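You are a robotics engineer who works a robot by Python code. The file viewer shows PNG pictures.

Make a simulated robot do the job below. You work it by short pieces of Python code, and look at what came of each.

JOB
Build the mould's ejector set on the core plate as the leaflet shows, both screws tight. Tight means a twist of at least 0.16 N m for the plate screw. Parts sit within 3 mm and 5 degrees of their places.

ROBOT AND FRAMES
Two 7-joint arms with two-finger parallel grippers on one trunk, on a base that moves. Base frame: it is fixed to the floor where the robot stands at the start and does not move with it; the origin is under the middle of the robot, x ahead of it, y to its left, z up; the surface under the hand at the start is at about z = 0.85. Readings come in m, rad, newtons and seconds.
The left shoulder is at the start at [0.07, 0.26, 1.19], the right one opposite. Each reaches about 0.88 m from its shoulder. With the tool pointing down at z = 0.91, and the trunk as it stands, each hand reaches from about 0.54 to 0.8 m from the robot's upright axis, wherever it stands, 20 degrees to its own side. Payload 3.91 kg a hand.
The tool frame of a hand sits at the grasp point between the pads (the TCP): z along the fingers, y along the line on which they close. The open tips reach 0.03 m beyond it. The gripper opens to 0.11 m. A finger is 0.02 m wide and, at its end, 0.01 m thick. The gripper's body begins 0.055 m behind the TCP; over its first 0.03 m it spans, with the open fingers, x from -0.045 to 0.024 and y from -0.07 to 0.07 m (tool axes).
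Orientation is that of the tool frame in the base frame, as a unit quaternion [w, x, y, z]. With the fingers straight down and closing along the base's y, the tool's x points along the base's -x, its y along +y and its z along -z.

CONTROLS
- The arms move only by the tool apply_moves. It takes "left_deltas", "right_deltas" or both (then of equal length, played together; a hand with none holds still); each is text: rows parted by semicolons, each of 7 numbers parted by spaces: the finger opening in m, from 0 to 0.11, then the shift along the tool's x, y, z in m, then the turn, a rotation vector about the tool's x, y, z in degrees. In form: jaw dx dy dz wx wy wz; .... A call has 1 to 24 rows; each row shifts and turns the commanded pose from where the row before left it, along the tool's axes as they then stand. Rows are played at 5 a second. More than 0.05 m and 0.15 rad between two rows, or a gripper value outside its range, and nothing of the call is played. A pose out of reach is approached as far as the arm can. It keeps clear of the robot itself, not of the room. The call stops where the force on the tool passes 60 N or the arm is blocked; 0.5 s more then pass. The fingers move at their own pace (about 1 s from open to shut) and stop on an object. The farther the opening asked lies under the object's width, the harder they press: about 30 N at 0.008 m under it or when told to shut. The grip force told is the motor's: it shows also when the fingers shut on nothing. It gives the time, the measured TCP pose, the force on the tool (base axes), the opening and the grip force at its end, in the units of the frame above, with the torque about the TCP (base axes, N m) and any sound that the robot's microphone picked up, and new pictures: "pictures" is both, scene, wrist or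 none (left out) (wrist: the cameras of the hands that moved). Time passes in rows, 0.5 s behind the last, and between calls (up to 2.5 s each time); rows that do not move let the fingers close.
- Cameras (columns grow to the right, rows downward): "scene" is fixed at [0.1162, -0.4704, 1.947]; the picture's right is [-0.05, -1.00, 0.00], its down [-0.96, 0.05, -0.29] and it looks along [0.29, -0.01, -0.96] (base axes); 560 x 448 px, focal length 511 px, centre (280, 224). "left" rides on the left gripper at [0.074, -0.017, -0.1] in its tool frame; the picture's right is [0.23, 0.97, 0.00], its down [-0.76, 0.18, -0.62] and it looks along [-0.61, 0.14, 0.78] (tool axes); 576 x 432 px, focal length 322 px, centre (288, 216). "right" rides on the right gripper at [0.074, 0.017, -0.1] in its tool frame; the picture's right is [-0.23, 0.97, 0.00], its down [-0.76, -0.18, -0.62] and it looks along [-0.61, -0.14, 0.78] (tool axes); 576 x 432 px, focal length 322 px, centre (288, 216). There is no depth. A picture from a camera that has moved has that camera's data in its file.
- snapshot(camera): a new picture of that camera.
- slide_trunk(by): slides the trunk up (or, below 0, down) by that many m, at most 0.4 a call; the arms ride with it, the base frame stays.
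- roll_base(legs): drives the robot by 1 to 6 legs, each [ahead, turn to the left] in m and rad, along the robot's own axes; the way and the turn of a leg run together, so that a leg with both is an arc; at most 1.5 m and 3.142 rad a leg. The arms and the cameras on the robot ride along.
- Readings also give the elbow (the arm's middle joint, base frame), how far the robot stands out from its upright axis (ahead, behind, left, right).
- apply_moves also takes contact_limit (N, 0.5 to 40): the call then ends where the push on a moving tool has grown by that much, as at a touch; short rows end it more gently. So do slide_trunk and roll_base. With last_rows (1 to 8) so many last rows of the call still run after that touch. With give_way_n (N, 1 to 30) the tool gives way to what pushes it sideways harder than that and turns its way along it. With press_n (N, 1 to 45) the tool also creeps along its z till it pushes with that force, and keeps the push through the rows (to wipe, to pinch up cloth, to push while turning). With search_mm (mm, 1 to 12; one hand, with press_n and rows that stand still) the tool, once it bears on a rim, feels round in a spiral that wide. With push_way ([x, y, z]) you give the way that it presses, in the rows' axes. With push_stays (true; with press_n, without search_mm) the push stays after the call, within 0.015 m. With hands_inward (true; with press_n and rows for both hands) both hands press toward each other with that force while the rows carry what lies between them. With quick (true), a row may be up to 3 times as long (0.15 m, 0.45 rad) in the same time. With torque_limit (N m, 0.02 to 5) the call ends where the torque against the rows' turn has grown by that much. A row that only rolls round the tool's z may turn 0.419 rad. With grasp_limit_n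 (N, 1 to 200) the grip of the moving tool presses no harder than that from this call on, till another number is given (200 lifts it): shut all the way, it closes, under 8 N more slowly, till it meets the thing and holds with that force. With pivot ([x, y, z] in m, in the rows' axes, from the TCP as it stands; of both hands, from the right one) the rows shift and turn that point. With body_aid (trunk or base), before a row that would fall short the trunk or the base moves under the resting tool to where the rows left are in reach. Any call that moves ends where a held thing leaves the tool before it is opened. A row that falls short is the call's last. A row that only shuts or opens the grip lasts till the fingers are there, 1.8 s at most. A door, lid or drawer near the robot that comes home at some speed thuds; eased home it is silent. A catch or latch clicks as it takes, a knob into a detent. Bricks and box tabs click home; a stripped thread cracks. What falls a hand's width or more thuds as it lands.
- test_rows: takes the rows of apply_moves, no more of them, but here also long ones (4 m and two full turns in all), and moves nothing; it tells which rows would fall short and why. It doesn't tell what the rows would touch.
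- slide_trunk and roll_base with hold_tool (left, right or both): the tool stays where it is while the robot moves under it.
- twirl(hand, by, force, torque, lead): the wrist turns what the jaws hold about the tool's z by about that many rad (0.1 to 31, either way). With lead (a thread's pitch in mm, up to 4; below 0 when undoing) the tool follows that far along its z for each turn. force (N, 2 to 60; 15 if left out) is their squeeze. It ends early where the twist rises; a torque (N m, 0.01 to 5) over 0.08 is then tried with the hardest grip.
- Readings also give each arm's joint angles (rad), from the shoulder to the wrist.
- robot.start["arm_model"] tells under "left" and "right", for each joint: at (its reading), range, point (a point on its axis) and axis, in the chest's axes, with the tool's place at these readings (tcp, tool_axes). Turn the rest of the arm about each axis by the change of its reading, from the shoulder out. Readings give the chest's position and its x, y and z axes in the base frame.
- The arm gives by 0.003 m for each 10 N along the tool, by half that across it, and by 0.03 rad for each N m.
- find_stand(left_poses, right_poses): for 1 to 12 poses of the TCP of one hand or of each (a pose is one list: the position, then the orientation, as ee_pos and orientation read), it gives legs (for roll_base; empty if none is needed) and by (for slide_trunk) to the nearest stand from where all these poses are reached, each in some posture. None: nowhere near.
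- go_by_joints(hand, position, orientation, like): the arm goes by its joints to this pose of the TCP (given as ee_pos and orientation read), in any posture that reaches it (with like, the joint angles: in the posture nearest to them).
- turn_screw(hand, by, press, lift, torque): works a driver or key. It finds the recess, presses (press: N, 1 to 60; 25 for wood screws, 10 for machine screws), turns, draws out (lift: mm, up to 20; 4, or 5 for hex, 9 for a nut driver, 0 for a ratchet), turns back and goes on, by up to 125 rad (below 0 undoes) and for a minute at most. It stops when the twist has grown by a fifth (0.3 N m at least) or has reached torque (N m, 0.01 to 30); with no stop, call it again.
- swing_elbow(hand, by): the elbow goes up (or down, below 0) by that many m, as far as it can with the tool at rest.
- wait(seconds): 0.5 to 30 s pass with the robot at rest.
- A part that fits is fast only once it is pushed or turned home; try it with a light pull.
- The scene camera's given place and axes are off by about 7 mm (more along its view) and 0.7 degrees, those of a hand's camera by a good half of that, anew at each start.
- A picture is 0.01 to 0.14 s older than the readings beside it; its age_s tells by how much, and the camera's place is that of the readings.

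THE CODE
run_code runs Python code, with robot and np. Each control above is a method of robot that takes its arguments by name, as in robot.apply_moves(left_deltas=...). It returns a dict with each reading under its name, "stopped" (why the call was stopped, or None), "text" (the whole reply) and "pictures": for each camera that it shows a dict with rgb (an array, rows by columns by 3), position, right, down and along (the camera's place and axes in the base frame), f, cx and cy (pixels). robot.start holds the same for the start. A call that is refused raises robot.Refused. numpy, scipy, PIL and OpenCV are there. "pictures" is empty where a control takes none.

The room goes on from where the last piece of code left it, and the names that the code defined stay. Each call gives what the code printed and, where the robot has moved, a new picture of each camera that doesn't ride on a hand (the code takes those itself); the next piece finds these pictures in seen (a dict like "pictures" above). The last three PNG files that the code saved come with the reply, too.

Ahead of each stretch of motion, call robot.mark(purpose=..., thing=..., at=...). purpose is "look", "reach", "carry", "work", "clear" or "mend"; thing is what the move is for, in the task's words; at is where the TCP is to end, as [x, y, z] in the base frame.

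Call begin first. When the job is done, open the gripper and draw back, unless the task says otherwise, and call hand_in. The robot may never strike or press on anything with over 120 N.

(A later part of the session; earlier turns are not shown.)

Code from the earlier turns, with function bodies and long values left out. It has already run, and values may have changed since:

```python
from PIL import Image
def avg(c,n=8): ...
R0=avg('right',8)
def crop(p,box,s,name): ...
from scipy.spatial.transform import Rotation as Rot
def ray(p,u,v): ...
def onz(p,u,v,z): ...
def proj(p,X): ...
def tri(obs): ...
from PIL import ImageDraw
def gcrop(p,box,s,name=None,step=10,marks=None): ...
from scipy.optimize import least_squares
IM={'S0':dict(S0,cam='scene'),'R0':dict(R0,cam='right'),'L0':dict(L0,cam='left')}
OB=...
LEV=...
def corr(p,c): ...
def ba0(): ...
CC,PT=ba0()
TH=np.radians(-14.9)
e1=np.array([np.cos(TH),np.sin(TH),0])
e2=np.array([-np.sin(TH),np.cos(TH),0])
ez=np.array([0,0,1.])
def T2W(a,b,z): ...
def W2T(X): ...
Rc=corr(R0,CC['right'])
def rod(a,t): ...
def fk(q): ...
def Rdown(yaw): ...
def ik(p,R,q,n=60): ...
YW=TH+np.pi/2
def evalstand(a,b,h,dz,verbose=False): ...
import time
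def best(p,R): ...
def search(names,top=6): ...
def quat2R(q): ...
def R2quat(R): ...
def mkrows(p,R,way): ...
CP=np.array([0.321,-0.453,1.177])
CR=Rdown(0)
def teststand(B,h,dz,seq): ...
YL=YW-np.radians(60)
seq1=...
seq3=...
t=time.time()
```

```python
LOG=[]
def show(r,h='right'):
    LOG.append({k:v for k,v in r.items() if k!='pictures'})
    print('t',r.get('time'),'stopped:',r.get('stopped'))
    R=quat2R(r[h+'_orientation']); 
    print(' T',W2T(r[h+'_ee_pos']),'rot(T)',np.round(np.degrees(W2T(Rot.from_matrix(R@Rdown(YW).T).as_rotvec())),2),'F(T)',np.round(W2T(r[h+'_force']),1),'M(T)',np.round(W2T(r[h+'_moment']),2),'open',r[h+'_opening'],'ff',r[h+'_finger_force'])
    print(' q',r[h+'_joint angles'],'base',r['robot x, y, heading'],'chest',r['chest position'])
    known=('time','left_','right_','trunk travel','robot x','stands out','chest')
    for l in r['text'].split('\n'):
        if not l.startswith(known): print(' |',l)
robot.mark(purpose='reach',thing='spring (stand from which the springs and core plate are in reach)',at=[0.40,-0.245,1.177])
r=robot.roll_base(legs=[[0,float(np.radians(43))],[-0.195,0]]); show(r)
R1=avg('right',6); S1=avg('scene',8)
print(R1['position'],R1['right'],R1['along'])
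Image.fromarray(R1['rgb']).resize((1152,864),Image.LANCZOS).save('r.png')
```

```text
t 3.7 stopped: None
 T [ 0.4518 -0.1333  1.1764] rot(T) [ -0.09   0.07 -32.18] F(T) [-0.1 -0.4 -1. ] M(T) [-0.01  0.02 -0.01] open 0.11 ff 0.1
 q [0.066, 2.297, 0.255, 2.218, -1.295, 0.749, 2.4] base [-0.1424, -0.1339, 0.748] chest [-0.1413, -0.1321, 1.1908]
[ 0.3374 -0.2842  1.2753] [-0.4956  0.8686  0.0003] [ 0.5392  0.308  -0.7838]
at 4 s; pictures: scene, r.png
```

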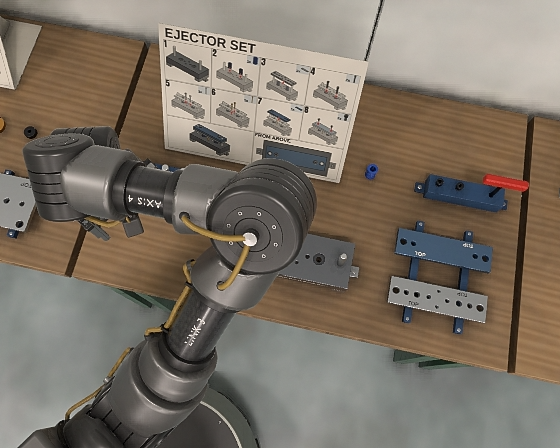

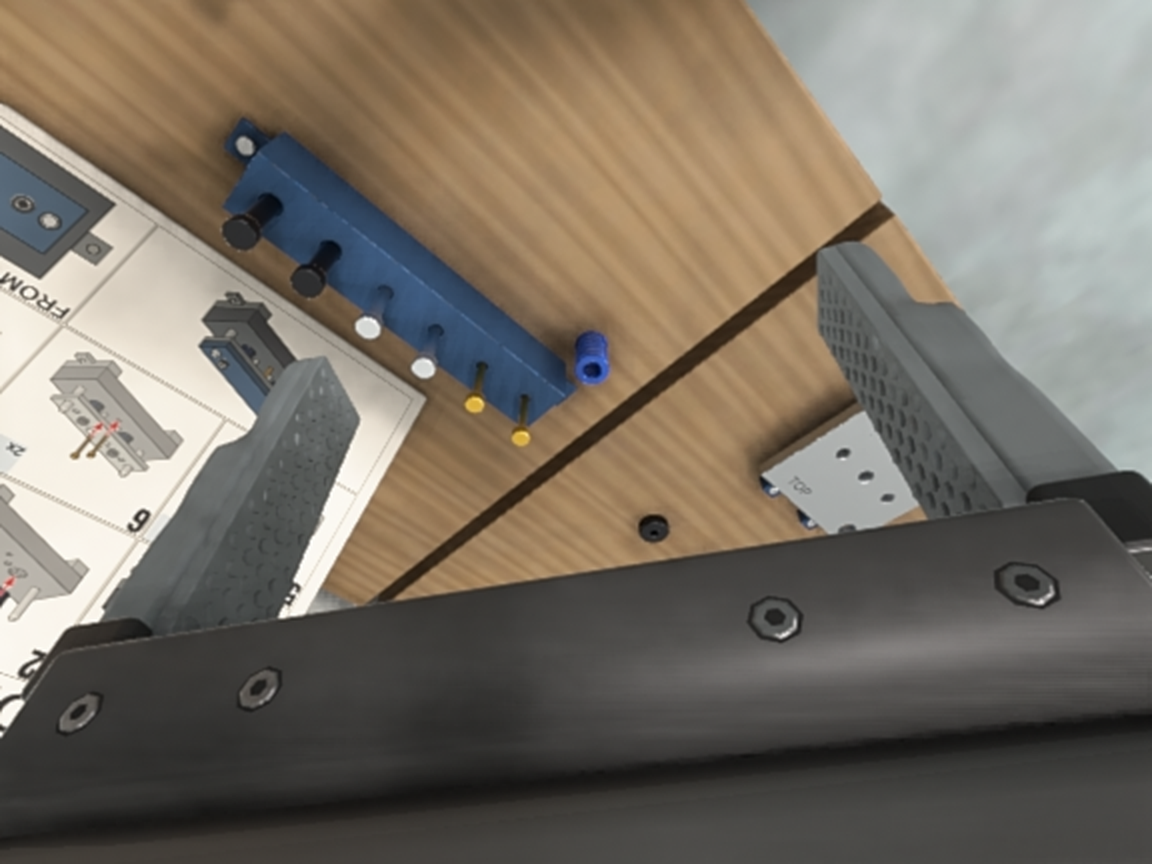

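```python
from scipy.ndimage import map_coordinates, gaussian_filter1d
def samp(p,X):
    uv=proj(p,X); im=p['rgb'].astype(float)
    return np.stack([map_coordinates(im[...,c],[uv[...,1]-.5,uv[...,0]-.5],order=3,mode='nearest') for c in range(3)],-1)
def rect(p,X,h,n=240,h2=None):
    h2=h2 or h; m=int(round(n*h2/h))
    g=(np.arange(n)+.5)/n*2*h-h; g2=(np.arange(m)+.5)/m*2*h2-h2
    Q=np.asarray(X)+(-g[:,None,None])*e1+(-g2[None,:,None])*e2   # up = away, right = -b
    return np.clip(samp(p,Q),0,255).astype(np.uint8)
DBG=[]
def circ(p,X,r,w=None,sign=0,arc=None,tol=0.3,name='',it=3,fixr=False):
    X=np.array(X,float); th=np.linspace(0,2*np.pi,48,endpoint=False); r0=r
    if arc is not None: th=np.radians(np.linspace(arc[0],arc[1],40))
    D=np.cos(th)[:,None]*e1+np.sin(th)[:,None]*e2
    for k in range(it):
        tl=tol if k<it-1 else min(tol,0.2)
        rs=np.linspace(r*(1-tl),r*(1+tl),41); V=samp(p,X+D[:,None,:]*rs[None,:,None]); G=np.gradient(gaussian_filter1d(V,1,axis=1,mode='nearest'),axis=1)
        if w is None: g=np.linalg.norm(G,axis=2) if sign==0 else sign*G.sum(2)
        else: g=G@np.array(w,float)
        i=g.argmax(1); ok=(i>0)&(i<40); wt=np.sqrt(np.clip(g.max(1),0,None)); wt=np.minimum(wt/np.median(wt),1)*ok
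        E=D*rs[i][:,None]; Ea,Eb=E@e1,E@e2
        s=least_squares(lambda x:wt*(np.hypot(Ea-x[0],Eb-x[1])-(r0 if fixr else x[2]))*1e3,[0,0,r],loss='cauchy',f_scale=0.15,x_scale=1e-3)
        Ew=X+E; X=X+s.x[0]*e1+s.x[1]*e2; r=r0 if fixr else s.x[2]
    h=r0*2; im=Image.fromarray(rect(p,X,h,200)); d=ImageDraw.Draw(im); k=100/h
    for E_,o in zip(Ew,ok):
        x,y=100-((E_-X)@e2)*k,100-((E_-X)@e1)*k; d.point((x,y),fill='yellow' if o else 'magenta')
    d.ellipse([100-r*k,100-r*k,100+r*k,100+r*k],outline='red'); d.text((2,2),'%s %.1f'%(name,2e3*r),fill='yellow'); DBG.append(im)
    return X,r,tuple(proj(p,X))
def sheet(name,cols=7):
    n=len(DBG); im=Image.new('RGB',(200*min(n,cols),200*(-(-n//cols))))
    for i,t in enumerate(DBG): im.paste(t,(200*(i%cols),200*(i//cols)))
    im.save(name); DBG.clear()
IM['R1']=dict(R1,cam='right'); Rc1=corr(R1,CC['right']); OB['R1']={}
RAD=dict(gold1=.005,gold2=.005,sil1=.006,sil2=.006,blk1=.008,blk2=.008,sprL=.01)
for n,uv in dict(gold1=(521,436),gold2=(475,403),sil1=(423,366),sil2=(368,327),blk1=(307,283),blk2=(239,234),sprL=(592,369)).items():
    X0=onz(Rc1,uv[0]/2,uv[1]/2,PT[n][2]); X,r_,uv2=circ(Rc1,X0,RAD[n],name=n,arc=(-60,170) if n[:3] in('blk','spr') else None); OB['R1'][n]=uv2; print(n,W2T(X),W2T(PT[n]),r_)
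for n in ['c_retR','c_retL','c_silR','c_silL','c_goldN','c_goldF','pilR','pilL']:
    X,r_,uv2=circ(Rc,PT[n],dict(c_ret=.012,c_sil=.004,c_gol=.003).get(n[:5],.005),name=n); print(n,W2T(X),r_,np.array(uv2)-OB['R0'][n])
sheet('a.png',5)
gcrop(R1,(100,50,330,240),6,'b.png')
```

```text
gold1 [ 0.6161 -0.0224  0.9404] [ 0.6135 -0.0237  0.9404] 0.006106498493886965
gold2 [ 0.6159 -0.0619  0.9404] [ 0.6131 -0.0636  0.9404] 0.005988134093303115
sil1 [ 0.6155 -0.1023  0.9418] [ 0.6132 -0.1034  0.9418] 0.007076133922254454
sil2 [ 0.6154 -0.142   0.9418] [ 0.6131 -0.1432  0.9418] 0.007116581036842079
blk1 [ 0.616  -0.182   0.9403] [ 0.6131 -0.1826  0.9403] 0.008887812104394857
blk2 [ 0.6162 -0.2218  0.9403] [ 0.6141 -0.222   0.9403] 0.008685730969141301
sprL [ 0.5686 -0.0007  0.8865] [ 0.5665 -0.0024  0.8865] 0.00625906058740017
c_retR [ 0.4937 -0.4645  0.9075] 0.01263363100980944 [0.1186 0.1864]
c_retL [ 0.4938 -0.3754  0.9075] 0.012551113606333765 [-0.1625  0.0422]
c_silR [ 0.4936 -0.44    0.9075] 0.003953327741122236 [-0.1968 -0.6399]
c_silL [ 0.4937 -0.4002  0.9075] 0.004007230131870651 [-0.0372 -0.3532]
c_goldN [ 0.4768 -0.4201  0.9075] 0.0031057216556675264 [-0.0891 -0.6894]
c_goldF [ 0.5107 -0.4198  0.9075] 0.0031318883996013696 [ 0.3181 -0.6967]
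pilR [ 0.4937 -0.5088  0.9728] 0.0053001192436580346 [0.0139 0.0589]
pilL [ 0.4937 -0.3307  0.9728] 0.0052745866156939354 [0.1922 0.2276]
at 4 s; pictures: a.png, b.png
```

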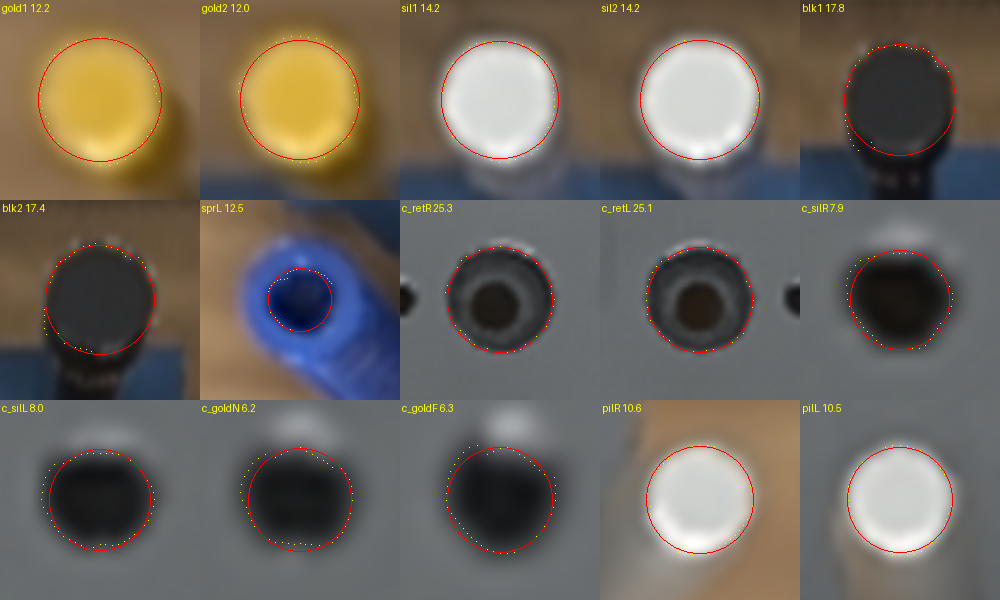

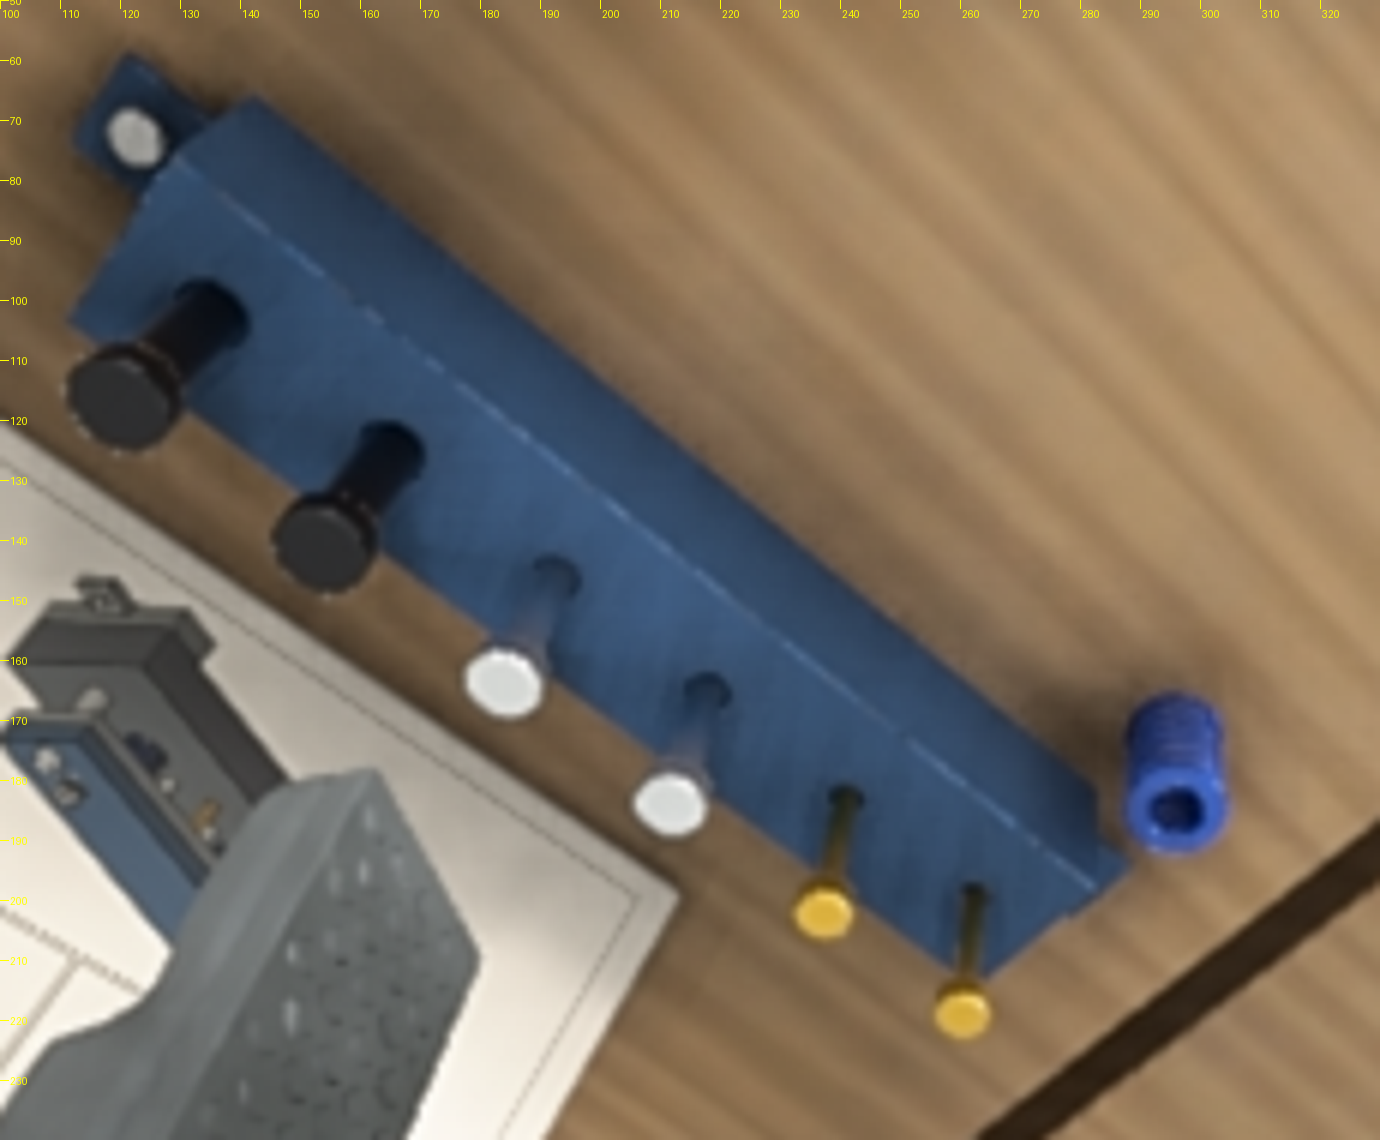

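```python
SG={'scene':np.r_[.004,.004,.008,[np.radians(.45)]*3],'right':np.r_[.0025,.0025,.004,[np.radians(.27)]*3]}; SG['left']=SG['right']
EXTRA=[]; DZ={}
def ba(verbose=True,only=None):
    global CC,PT,DZ
    names=sorted({n for o in OB.values() for n in o}); cams=['scene','right','left']; ims=[i for i in OB if IM[i]['cam']!='scene']
    X0=[]
    for n in names:
        if n in PT: X0.append(PT[n])
        else: i=[i for i in OB if n in OB[i]][0]; X0.append(onz(IM[i],*OB[i][n],0.92))
    n0=18+6*len(ims); x0=np.r_[np.concatenate([CC[c] for c in cams]),np.concatenate([DZ.get(i,np.zeros(6)) for i in ims]),np.ravel(X0)]
    sn=np.r_[[.0006]*3,[np.radians(.06)]*3]
    def f(x,rep=False):
        C={c:x[6*k:6*k+6] for k,c in enumerate(cams)}; Dn=dict(zip(ims,x[18:n0].reshape(-1,6))); X=dict(zip(names,x[n0:].reshape(-1,3))); r=[C[c]/SG[c] for c in cams]+[d/sn for d in Dn.values()]
        for i,o in OB.items():
            q=corr(IM[i],C[IM[i]['cam']]+Dn.get(i,0)); e=proj(q,np.array([X[n] for n in o]))-np.array(list(o.values())); r.append((e/0.35).ravel())
            if rep:
                bad={n:np.round(v,1).tolist() for n,v in zip(o,e) if np.abs(v).max()>0.8}
                if bad: print(' res',i,bad)
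        for g in LEV:
            z=np.array([X[n][2] for n in g if n in X]); r.append((z-z.mean())/0.0003)
        for fn in EXTRA: r.append(np.atleast_1d(fn(X,C,Dn)))
        return np.concatenate(r)
    s=least_squares(f,x0,x_scale=0.001,loss='soft_l1',f_scale=2.0,max_nfev=25); x=s.x; sd=np.sqrt(np.diag(np.linalg.inv(s.jac.T@s.jac))); f(x,True)
    CC={c:x[6*k:6*k+6] for k,c in enumerate(cams)}; DZ=dict(zip(ims,x[18:n0].reshape(-1,6))); PT.update(zip(names,x[n0:].reshape(-1,3)))
    print('chi2',round(2*s.cost,1),len(s.fun)-len(x),'right',x[6:9]*1e3,np.degrees(x[9:12]),'sd',np.round(sd[6:9]*1e3,2),np.round(np.degrees(sd[9:12]),2))
    if verbose:
        for k,n in enumerate(names):
            if only is None or n.startswith(only): print(n,W2T(PT[n]),np.round(sd[n0+3*k:n0+3+3*k]*1e3,1))
def cam(i): return corr(IM[i],CC[IM[i]['cam']]+DZ.get(i,0))
OB['R1'].update(nutB=(326.8,265.3),nh1=(422,227),pinbolt=(122.5,72.8)); OB['R0']['pinbolt']=(350.2,181)
ba(only=('spr','gold','sil','blk','pil','c_ret'))

# motion helpers
from scipy.spatial.transform import Slerp
CP=(np.array(r['right_ee_pos'])+R1['position']-Rdown(0.748)@np.array([.074,.017,-.1]))/2; CR=Rdown(0.748); JAW=0.11
def Y(deg): return Rdown(TH+np.radians(deg))
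def path(vias,R2=None,jaw=None,v=0.04,blend=0.03,rot=(0,1),jw=(0,0.7),wmax=0.13,nmin=2):
    pts=[CP]+[T2W(*t) for t in vias]; R2=CR if R2 is None else R2; jaw=JAW if jaw is None else jaw
    dense=[pts[0]]
    for i in range(1,len(pts)-1):
        a,b,c=pts[i-1:i+2]; l1,l2=np.linalg.norm(b-a),np.linalg.norm(c-b); bl=blend[i-1] if np.ndim(blend) else blend
        A=b+(a-b)*min(bl/l1,.5 if i>1 else .95); C=b+(c-b)*min(bl/l2,.5 if i<len(pts)-2 else .95)
        dense+= [(1-t)**2*A+2*t*(1-t)*b+t*t*C for t in np.linspace(0,1,12)]
    dense=np.array(dense+[pts[-1]]); s=np.r_[0,np.cumsum(np.linalg.norm(np.diff(dense,axis=0),axis=1))]; L=max(s[-1],1e-9)
    w=Rot.from_matrix(CR.T@R2).as_rotvec(); ang=np.linalg.norm(w)
    for n in range(nmin,200):
        sp=np.minimum(np.minimum(np.arange(n)+1,n-np.arange(n)-0.4),3.); u=np.cumsum(sp)/sp.sum()
        ur=np.clip((u-rot[0])/(rot[1]-rot[0]),0,1)
        if np.diff(np.r_[0,u]).max()*L<=v and np.diff(np.r_[0,ur]).max()*ang<=wmax: break
    uj=np.clip((u-jw[0])/(jw[1]-jw[0]),0,1)
    return [(np.array([np.interp(a*L,s,dense[:,k]) for k in range(3)]),CR@Rot.from_rotvec(w*b).as_matrix(),(JAW+(jaw-JAW)*c) if abs(jaw-JAW)>0.03 else (jaw if c>0 else JAW)) for a,b,c in zip(u,ur,uj)]
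def play(way,test=True,**kw):
    global CP,CR,JAW
    assert len(way)<=24,len(way)
    rows=mkrows(CP,CR,way)
    if test:
        t=robot.test_rows(right_deltas=rows)['text']; assert 'every row' in t,t
    r=robot.apply_moves(right_deltas=rows,**kw); JAW=way[-1][2]
    if r['stopped'] is None and 'press_n' not in kw and 'give_way_n' not in kw: CP,CR=way[-1][0],way[-1][1]
    else: CP=np.array(r['right_ee_pos']); CR=quat2R(r['right_orientation']); print('  (commanded pose taken from the reading)')
    print('rows',len(way),'cmd',W2T(CP)); show(r); return r
def shot(name,n=5,save='r.png'):
    p=avg('right',n); IM[name]=dict(p,cam='right',CP=CP.copy(),CR=CR.copy(),rd=LOG[-1]); 
    Rt=quat2R(LOG[-1]['right_orientation']); print(name,'tcp from cam',W2T(p['position']-Rt@np.array([.074,.017,-.1])))
    if save: Image.fromarray(p['rgb']).resize((1152,864),Image.LANCZOS).save(save)
    return corr(p,CC['right'])
sL=W2T(PT['sprL'])
robot.mark(purpose='reach',thing='first spring',at=T2W(sL[0],sL[1],0.895).tolist())
r=play(path([(sL[0]-.005,sL[1]-.005,1.03),(sL[0],sL[1],0.95)],Y(10),0.045,blend=0.06,rot=(0,.85)))
q=shot('R2')
```

```text
chi2 33.1 69 right [ 2.5483 -1.8377  0.6786] [-0.2025  0.0845  0.2169] sd [1.79 1.88 2.55] [0.18 0.17 0.16]
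blk1 [ 0.6137 -0.1813  0.9408] [3.4 1.8 4.2]
blk2 [ 0.614  -0.221   0.9409] [3.3 1.9 4.2]
c_retL [ 0.4939 -0.3737  0.9071] [2.5 2.4 5.1]
c_retR [ 0.4935 -0.4631  0.9071] [2.4 3.1 5.1]
gold1 [ 0.6139 -0.0225  0.9413] [3.6 1.8 4.3]
gold2 [ 0.6137 -0.062   0.9413] [3.6 1.8 4.3]
pilL [ 0.4936 -0.3296  0.9724] [2.6 2.1 4.7]
pilR [ 0.4934 -0.5075  0.9724] [2.3 3.4 4.7]
sil1 [ 0.6135 -0.102   0.9425] [3.5 1.7 4.2]
sil2 [ 0.6134 -0.1417  0.9425] [3.4 1.8 4.2]
sprL [ 0.5668 -0.0011  0.8875] [3.4 1.9 4.7]
sprR [ 0.7298 -0.542   0.8874] [4.  4.3 4.7]
Traceback (most recent call last):
  File "code14", line 70, in <module>
    r=play(path([(sL[0]-.005,sL[1]-.005,1.03),(sL[0],sL[1],0.95)],Y(10),0.045,blend=0.06,rot=(0,.85)))
  File "code14", line 58, in play
    t=robot.test_rows(right_deltas=rows)['text']; assert 'every row' in t,t
                                                         ^^^^^^^^^^^^^^^^
AssertionError: right hand would fall short: row 10 (row 10: joint 1, 7 at its end (1 is at the shoulder); short by 0.009 m and 0.0 rad; another posture of the arm reaches the last pose; with body_aid the robot looks for a place from which the rows are in reach)
at 4 s; pictures: scene
```

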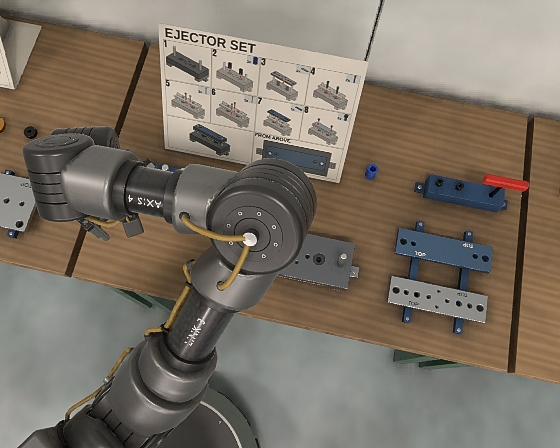

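```python
r=play(path([(sL[0]-.005,sL[1]-.005,1.03),(sL[0],sL[1],0.955)],Y(140),0.04,blend=0.06,rot=(0,.9),wmax=.145))
q=shot('R2')
```

```text
rows 14 cmd [ 0.5668 -0.0011  0.955 ]
t 6.9 stopped: None
 T [ 0.5651 -0.0023  0.9546] rot(T) [-0.14  0.4  49.98] F(T) [-0.1 -0.1  0.5] M(T) [-0.02  0.    0.02] open 0.041 ff 0.0
 q [-0.831, 2.374, 0.302, 1.754, -0.805, 0.386, 0.937] base [-0.1424, -0.1338, 0.748] chest [-0.1432, -0.1332, 1.1898]
 | right joints allow a turn about the tool's z of: [2.094, -4.014]
R2 tcp from cam [ 0.5652 -0.0037  0.9538]
at 7 s; pictures: scene, r.png
```

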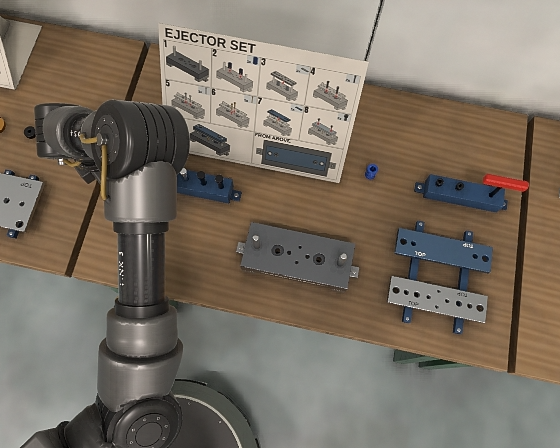

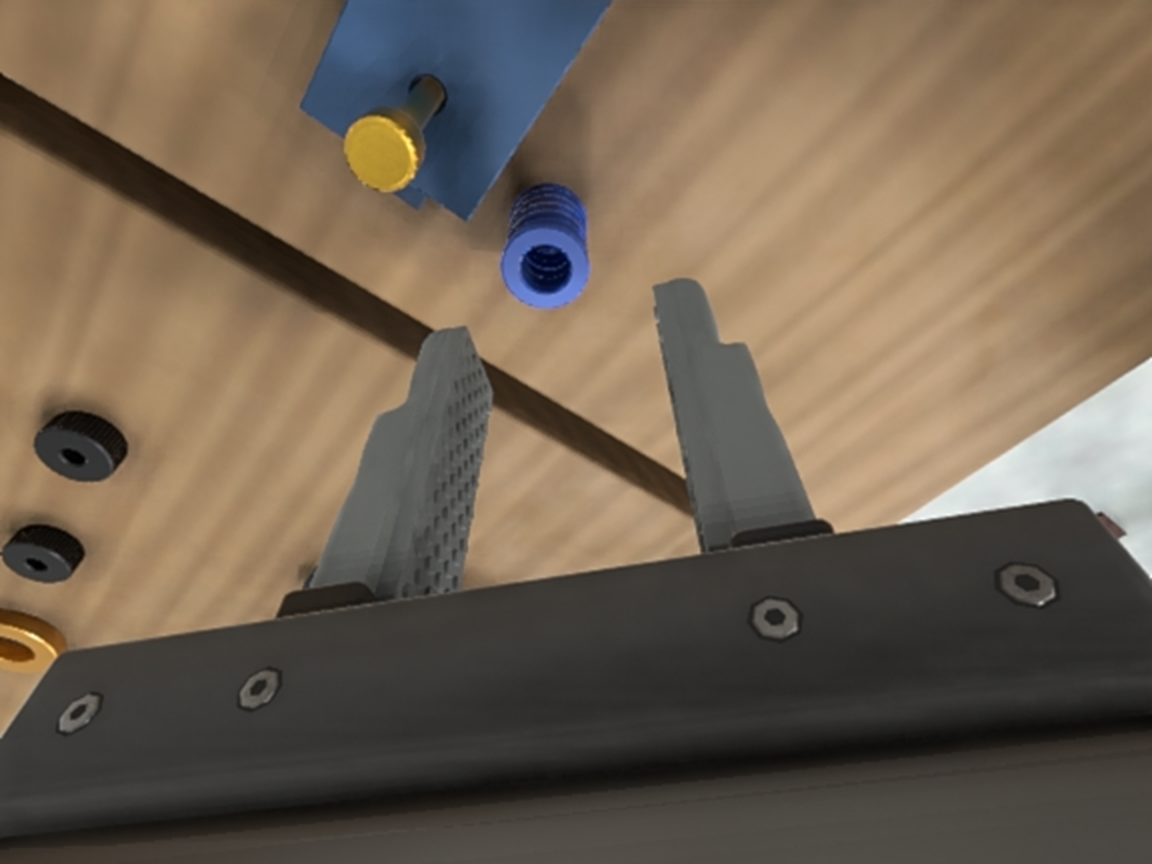

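```python
OB['R2']={}
for n,uv,rr,kw in [('gold1',(381,153),.0058,dict(w=(-1,-1,1))),('sprL',(546,268),.0063,dict(w=(1,1,1)))]:
    X0=onz(q,uv[0]/2,uv[1]/2,PT[n][2]); X,r_,uv2=circ(q,X0,rr,name=n,**kw); OB['R2'][n]=uv2; print(n,W2T(X),W2T(PT[n]),r_,uv2)
X,r_,uv2=circ(q,X,.0115,name='od',arc=(60,220),tol=.15); print(W2T(X),r_,uv2)
OB['R2'].update(nutB=(36.2,228.6),nutA=(17.0,282.6))
S2=avg('scene',8); IM['S2']=dict(S2,cam='scene'); Sc=cam('S2'); OB['S2']={}
for n,rr in [('c_retR',.0125),('c_retL',.0125),('pilR',.0053),('pilL',.0053)]:
    X,r_,uv2=circ(Sc,PT[n],rr,name=n); OB['S2'][n]=uv2; print(n,W2T(X),r_)
sheet('a.png')
ba(only=('spr','gold','pil','c_ret'))
a=gcrop(IM['R2'],(195,125,385,310),6); a.save('b.png')
im=Image.new('RGB',(1440,800)); im.paste(gcrop(R0,(120,165,192,245),10),(0,0)); im.paste(gcrop(R0,(400,110,472,190),10),(720,0)); im.save('c.png')
```

```text
gold1 [ 0.6167 -0.0231  0.9413] [ 0.6139 -0.0225  0.9413] 0.005833433840204339 (np.float64(190.55720689568594), np.float64(77.45891832820988))
sprL [ 0.5705 -0.0017  0.8875] [ 0.5668 -0.0011  0.8875] 0.007049609863308697 (np.float64(273.18286962106254), np.float64(135.01934592013941))
[ 0.5709 -0.0018  0.8875] 0.012100523921384337 (np.float64(272.7714622737325), np.float64(134.51265008254444))
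c_retR [ 0.4935 -0.4631  0.9071] 0.0129040638821373
c_retL [ 0.4935 -0.374   0.9071] 0.012718213864047364
pilR [ 0.4933 -0.5074  0.9724] 0.005806914175910318
pilL [ 0.4934 -0.3295  0.9724] 0.005231793810197873
 res R1 {'nutB': [0.2, 0.8]}
chi2 40.6 85 right [ 1.5758 -1.3154  2.071 ] [-0.282   0.1494  0.289 ] sd [1.1  1.73 2.01] [0.16 0.14 0.14]
c_retL [ 0.4958 -0.3739  0.9056] [1.3 1.3 3.8]
c_retR [ 0.4955 -0.4634  0.9056] [1.4 1.8 3.8]
gold1 [ 0.6163 -0.0215  0.9405] [1.2 1.  2.8]
gold2 [ 0.6161 -0.0612  0.9405] [1.3 1.  2.8]
pilL [ 0.4955 -0.3297  0.971 ] [1.3 1.1 3.5]
pilR [ 0.4952 -0.508   0.971 ] [1.4 2.  3.5]
sprL [0.5697 0.0003 0.8856] [1.  0.9 2.8]
sprR [ 0.7326 -0.5426  0.8856] [2.  2.2 2.9]
at 7 s; pictures: a.png, b.png, c.png
```

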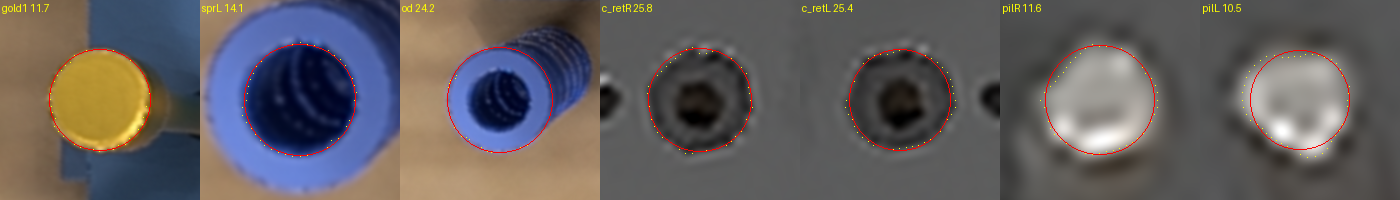

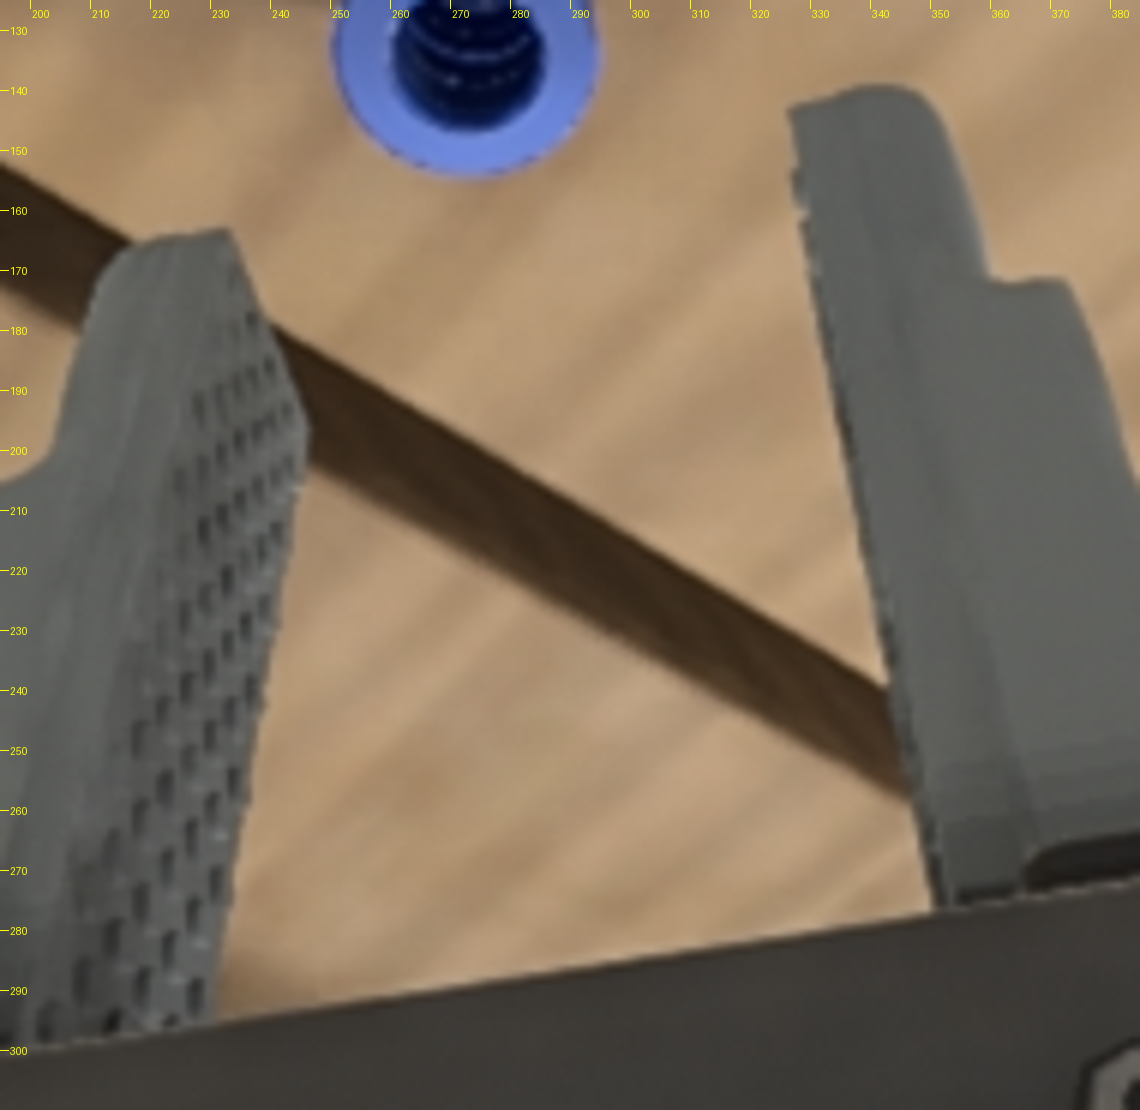

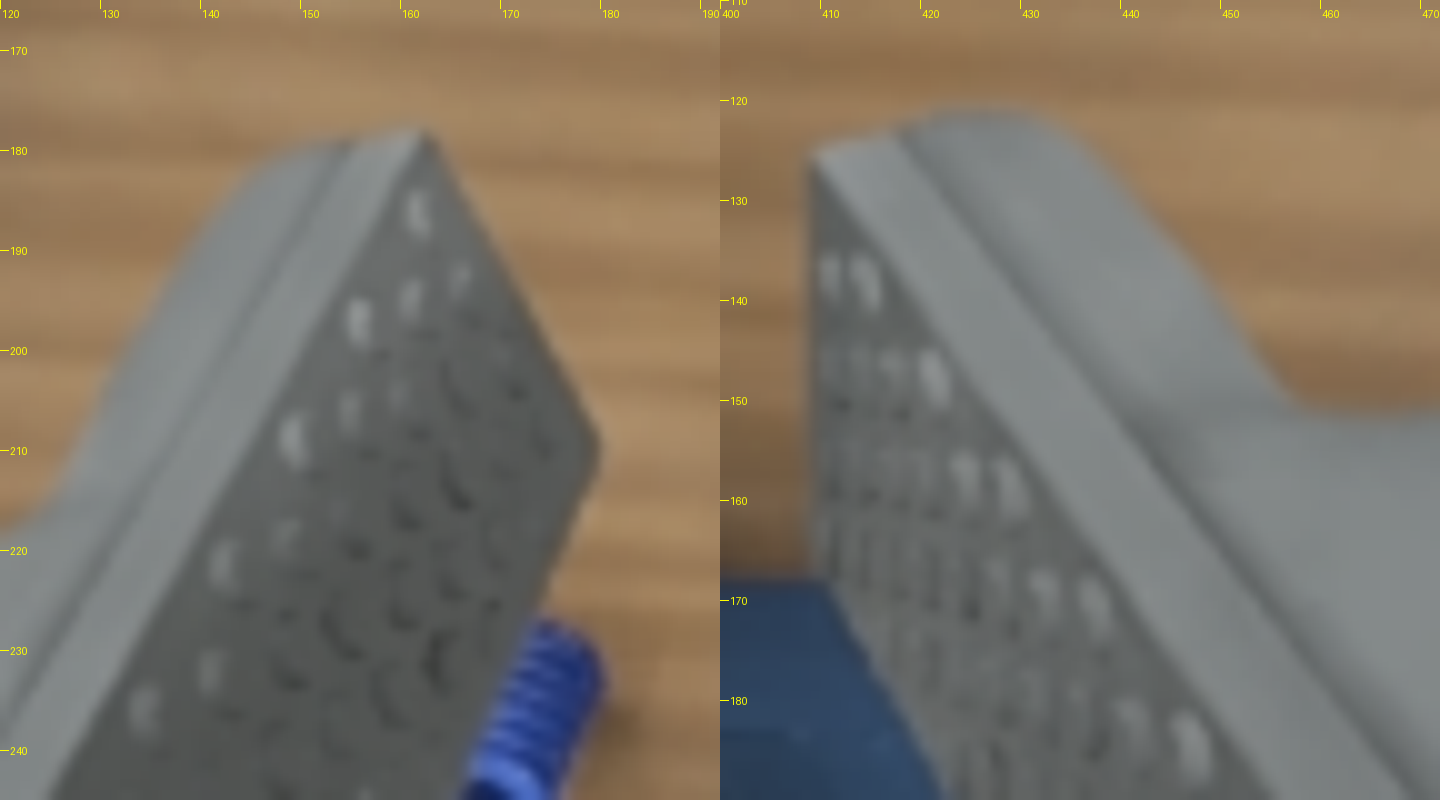

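```python
Rt0=Rdown(0)
def ortho(M): U,_,Vt=np.linalg.svd(M); return U@Vt
# nominal mount: look-at geometry, take from the readings
Ms=[quat2R(rd['right_orientation']).T@np.stack([IM[i]['right'],IM[i]['down'],IM[i]['along']],1) for i,rd in [('R0',robot.start),('R1',LOG[0]),('R2',LOG[1])]]
print(*Ms,sep='\n'); MT=ortho(np.mean(Ms,0))
print([quat2R(rd['right_orientation']).T@(IM[i]['position']-rd['right_ee_pos']) for i,rd in [('R0',robot.start),('R1',LOG[0]),('R2',LOG[1])]])
TC=dict(position=np.array([.074,.017,-.1]),right=MT[:,0],down=MT[:,1],along=MT[:,2],f=322.2,cx=288,cy=216)
FO=[(1,-.055,162.7,177.7),(-1,-.055,180.2,209.5),(1,.055,408.7,125.0),(-1,.055,408.8,165.5),(1,-.0205,233.3,162.8),(-1,-.0205,246.8,197),(1,.0205,326,142.7)]
tc=corr(TC,CC['right'])
for s_,y,u,v in FO:
    o,d=ray(tc,u,v); print(s_,y,o+d*(0.03-o[2])/d[2],o+d*(y-o[1])/d[1])
def ff(x):
    tc=corr(TC,x[:6]); return np.r_[np.concatenate([(proj(tc,np.array([s_*x[6],y+np.sign(y)*x[8],x[7]]))-[u,v])/.4 for s_,y,u,v in FO]),x[:6]/SG['right'],(x[7]-.03)/.001,x[8]/.0005]
s=least_squares(ff,np.r_[CC['right'],.009,.03,0],x_scale=1e-3); print(s.x[:3]*1e3,np.degrees(s.x[3:6]),s.x[6:],s.fun)
```

```text
[[-0.2272 -0.7613 -0.6072]
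 [ 0.9739 -0.1767 -0.1429]
 [ 0.0015 -0.6238  0.7816]]
[[-0.2286 -0.7618 -0.6061]
 [ 0.9736 -0.179  -0.1422]
 [-0.     -0.6225  0.7826]]
[[-0.226  -0.7627 -0.6059]
 [ 0.9741 -0.1747 -0.1436]
 [ 0.0038 -0.6228  0.7824]]
[array([ 0.0743,  0.017 , -0.1   ]), array([ 0.0744,  0.0156, -0.0988]), array([ 0.075 ,  0.018 , -0.0992])]
1 -0.055 [ 0.009  -0.0559  0.03  ] [ 0.0098 -0.055   0.0285]
-1 -0.055 [-0.0101 -0.0561  0.03  ] [-0.0089 -0.055   0.0282]
1 0.055 [0.0089 0.0551 0.03  ] [0.0091 0.055  0.0295]
-1 0.055 [-0.0108  0.0552  0.03  ] [-0.0104  0.055   0.0294]
1 -0.0205 [ 0.0089 -0.0215  0.03  ] [ 0.0105 -0.0205  0.0269]
-1 -0.0205 [-0.0105 -0.0214  0.03  ] [-0.0086 -0.0205  0.0272]
1 0.0205 [0.0089 0.0205 0.03  ] [0.0091 0.0205 0.0297]
[ 2.2946 -1.1064  2.0997] [0.0381 0.0112 0.0694] [0.0096 0.0298 0.0004] [-0.4793 -0.3206  0.6255  0.8169  0.113   0.6595 -0.028  -0.6063  0.3477 -0.7401 -0.429  -0.2263 -0.074   0.369   0.9178 -0.4426  0.5249  0.1412  0.0413
  0.257  -0.2136  0.7184]
at 7 s; pictures: none, as the robot has not moved
```

```python
def fing(X,C,Dn):
    tc=corr(TC,C['right']); w,z,g=X['_fing']
    return np.r_[np.concatenate([(proj(tc,np.array([s_*w,y+np.sign(y)*g,z]))-[u,v])/.4 for s_,y,u,v in FO]),(z-.03)/.0007,g/.0005]
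import inspect
FREE=['_fing']; PT['_fing']=np.array([.0096,.0298,.0004])
def ba(verbose=True,only=None):
    global CC,PT,DZ
    names=sorted({n for o in OB.values() for n in o}|set(FREE)); cams=['scene','right','left']; ims=[i for i in OB if IM[i]['cam']!='scene']
    X0=[]
    for n in names:
        if n in PT: X0.append(PT[n])
        else: i=[i for i in OB if n in OB[i]][0]; X0.append(onz(IM[i],*OB[i][n],0.92))
    n0=18+6*len(ims); x0=np.r_[np.concatenate([CC[c] for c in cams]),np.concatenate([DZ.get(i,np.zeros(6)) for i in ims]),np.ravel(X0)]
    sn=np.r_[[.0006]*3,[np.radians(.09)]*3]
    def f(x,rep=False):
        C={c:x[6*k:6*k+6] for k,c in enumerate(cams)}; Dn=dict(zip(ims,x[18:n0].reshape(-1,6))); X=dict(zip(names,x[n0:].reshape(-1,3))); r=[C[c]/SG[c] for c in cams]+[d/sn for d in Dn.values()]
        for i,o in OB.items():
            q=corr(IM[i],C[IM[i]['cam']]+Dn.get(i,0)); e=proj(q,np.array([X[n] for n in o]))-np.array(list(o.values())); r.append((e/0.35).ravel())
            if rep:
                bad={n:np.round(v,1).tolist() for n,v in zip(o,e) if np.abs(v).max()>0.8}
                if bad: print(' res',i,bad)
        for g in LEV:
            z=np.array([X[n][2] for n in g if n in X]); r.append((z-z.mean())/0.0003)
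        for fn in EXTRA: r.append(np.atleast_1d(fn(X,C,Dn)))
        return np.concatenate(r)
    s=least_squares(f,x0,x_scale=0.001,loss='soft_l1',f_scale=2.0,max_nfev=25); x=s.x; sd=np.sqrt(np.diag(np.linalg.inv(s.jac.T@s.jac))); f(x,True)
    CC={c:x[6*k:6*k+6] for k,c in enumerate(cams)}; DZ=dict(zip(ims,x[18:n0].reshape(-1,6))); PT.update(zip(names,x[n0:].reshape(-1,3)))
    print('chi2',round(2*s.cost,1),len(s.fun)-len(x),'right',x[6:9]*1e3,np.degrees(x[9:12]),'sd',np.round(sd[6:9]*1e3,2),np.round(np.degrees(sd[9:12]),2))
    if verbose:
        for k,n in enumerate(names):
            if only is None or n.startswith(only): print(n,W2T(PT[n]),np.round(sd[n0+3*k:n0+3+3*k]*1e3,1))
EXTRA=[fing]
ba(only=('spr','gold','pil','c_ret'))
def toolpose(q):  # tool pose implied by a corrected camera
    tc=corr(TC,CC['right']); Rw=np.stack([q['right'],q['down'],q['along']],1)@np.stack([tc['right'],tc['down'],tc['along']],1).T
    return q['position']-Rw@tc['position'],Rw
def rotT(R,ref=None): return np.round(np.degrees(W2T(Rot.from_matrix(R@(CR if ref is None else ref).T).as_rotvec())),2)
p_,R_=toolpose(cam('R2')); print('tool',W2T(p_),rotT(R_),'spring in tool',R_.T@(PT['sprL']-p_))
# spring foot
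q=cam('R2')
for z in(.848,.85,.852): X,r_,_=circ(q,np.r_[PT['sprL'][:2],z],.012,arc=(-120,30),tol=.25,name='foot'); print(z,W2T(X),r_)
sheet('a.png')
```

```text
res R1 {'nutB': [0.2, 0.8]}
chi2 45.8 98 right [ 1.9436 -2.1199  2.2589] [-0.3156  0.127   0.1922] sd [0.31 0.55 0.75] [0.14 0.11 0.08]
c_retL [ 0.496  -0.3741  0.905 ] [1.1 0.8 2.5]
c_retR [ 0.4957 -0.4637  0.905 ] [1.1 1.2 2.5]
gold1 [ 0.6161 -0.0218  0.94  ] [0.7 0.8 1.5]
gold2 [ 0.6159 -0.0614  0.94  ] [0.9 0.8 1.5]
pilL [ 0.4956 -0.3298  0.9704] [1.1 0.6 2.2]
pilR [ 0.4954 -0.5082  0.9704] [1.  1.3 2.2]
sprL [0.5696 0.     0.8851] [0.6 0.8 1.5]
sprR [ 0.7332 -0.5429  0.8851] [1.4 1.4 1.5]
tool [ 0.5649 -0.0034  0.9537] [-0.28  0.23  0.05] spring in tool [ 0.0013 -0.006   0.0685]
0.848 [0.5694 0.     0.848 ] 0.011514025900062633
0.85 [ 0.5701 -0.0014  0.85  ] 0.01060327156112731
0.852 [ 0.5702 -0.0013  0.852 ] 0.011256055742439012
at 7 s; pictures: a.png
```

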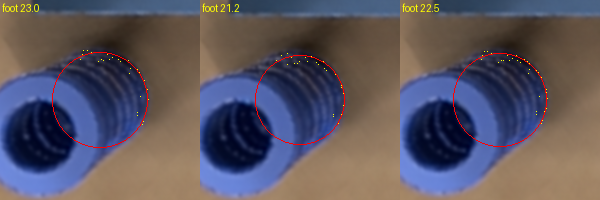

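```python
CP=T2W(0.5650,-0.0030,0.954)
sL=W2T(PT['sprL'])
way=path([(sL[0],sL[1],0.925),(sL[0],sL[1],0.898)],v=0.02,blend=0.015)
way+=[(way[-1][0],CR,0.014)]
r=play(way,grasp_limit_n=20)
q=shot('R3')
```

```text
rows 6 cmd [0.5696 0.     0.898 ]
t 9.6 stopped: None
 T [0.5716 0.0019 0.8983] rot(T) [-0.14  0.4  49.98] F(T) [0.4 0.1 1.2] M(T) [-0.01  0.04  0.  ] open 0.0242 ff 17.6
 q [-0.981, 2.37, 0.318, 1.698, -0.724, 0.319, 0.935] base [-0.1424, -0.1338, 0.748] chest [-0.1433, -0.1333, 1.1898]
 | right joints allow a turn about the tool's z of: [2.094, -4.014]
R3 tcp from cam [0.5691 0.0004 0.8987]
at 10 s; pictures: scene, r.png
```

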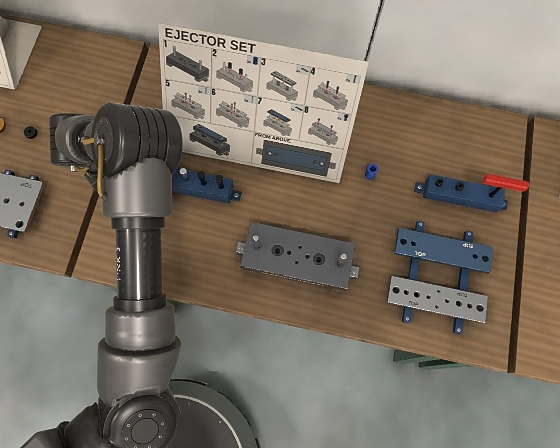

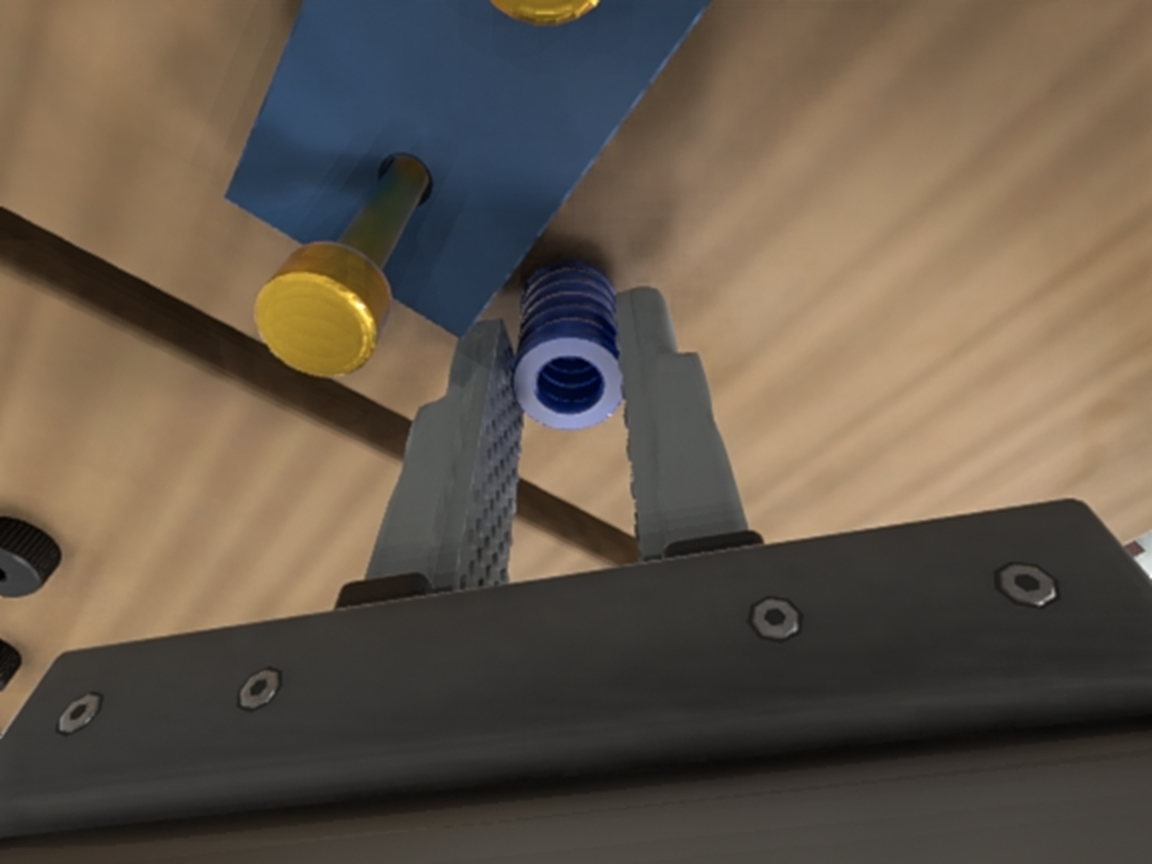

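```python
def tcam(p):  # camera in the tool frame, dressed so that e1,e2,ez of the helpers are: tool frame turned to "table" axes at yaw 90
    tc=corr(TC,CC['right']); R=Y(90); return dict(p,position=R@tc['position'],right=R@tc['right'],down=R@tc['down'],along=R@tc['along'])
tq=tcam(IM['R3'])
for z in (-.012,-.013,-.014):
    X,r_,_=circ(tq,T2W(0,0,z),.012,arc=(-10,190),tol=.12,name='od'); X2,r2,_=circ(tq,X,.007,w=(1,1,1),name='id'); print(W2T(X),r_,W2T(X2),r2)
cL=W2T(PT['c_retL'])
robot.mark(purpose='carry',thing='first spring',at=T2W(cL[0],cL[1],0.95).tolist())
r=play(path([(sL[0]-.003,sL[1],1.0),(.54,-.15,1.045),(cL[0],cL[1],1.045),(cL[0],cL[1],0.972)],Y(90),blend=[.05,.1,.035],rot=(.15,.8),v=.045))
q=shot('R4'); sheet('a.png')
```

```text
[-0.0004 -0.0004 -0.012 ] 0.011148086527484702 [-0.0005 -0.0004 -0.012 ] 0.007181411261750144
[-0.0002  0.0003 -0.013 ] 0.011267792492643182 [-0.0003  0.0003 -0.013 ] 0.007253062273385133
[-0.     0.001 -0.014] 0.011357030744697705 [-0.0002  0.001  -0.014 ] 0.007315162058245934
  (commanded pose taken from the reading)
rows 15 cmd [ 0.5079 -0.3186  1.0441]
t 12.5 stopped: stopped in row 13 (right hand): the held thing left the tool; the commanded pose is now the measured one
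 T [ 0.5079 -0.3186  1.0441] rot(T) [-0.18  0.14  0.93] F(T) [0.2 0.1 1. ] M(T) [0.01 0.   0.01] open 0.0141 ff 0.0
 q [0.606, 2.243, -0.812, 2.215, -1.164, 0.374, 1.267] base [-0.1424, -0.1339, 0.748] chest [-0.1402, -0.1318, 1.1904]
 | right joints allow a turn about the tool's z of: [1.745, -4.189]
 | stopped in row 13 (right hand): the held thing left the tool; the commanded pose is now the measured one
R4 tcp from cam [ 0.5071 -0.3222  1.0441]
at 13 s; pictures: scene, r.png, a.png
```

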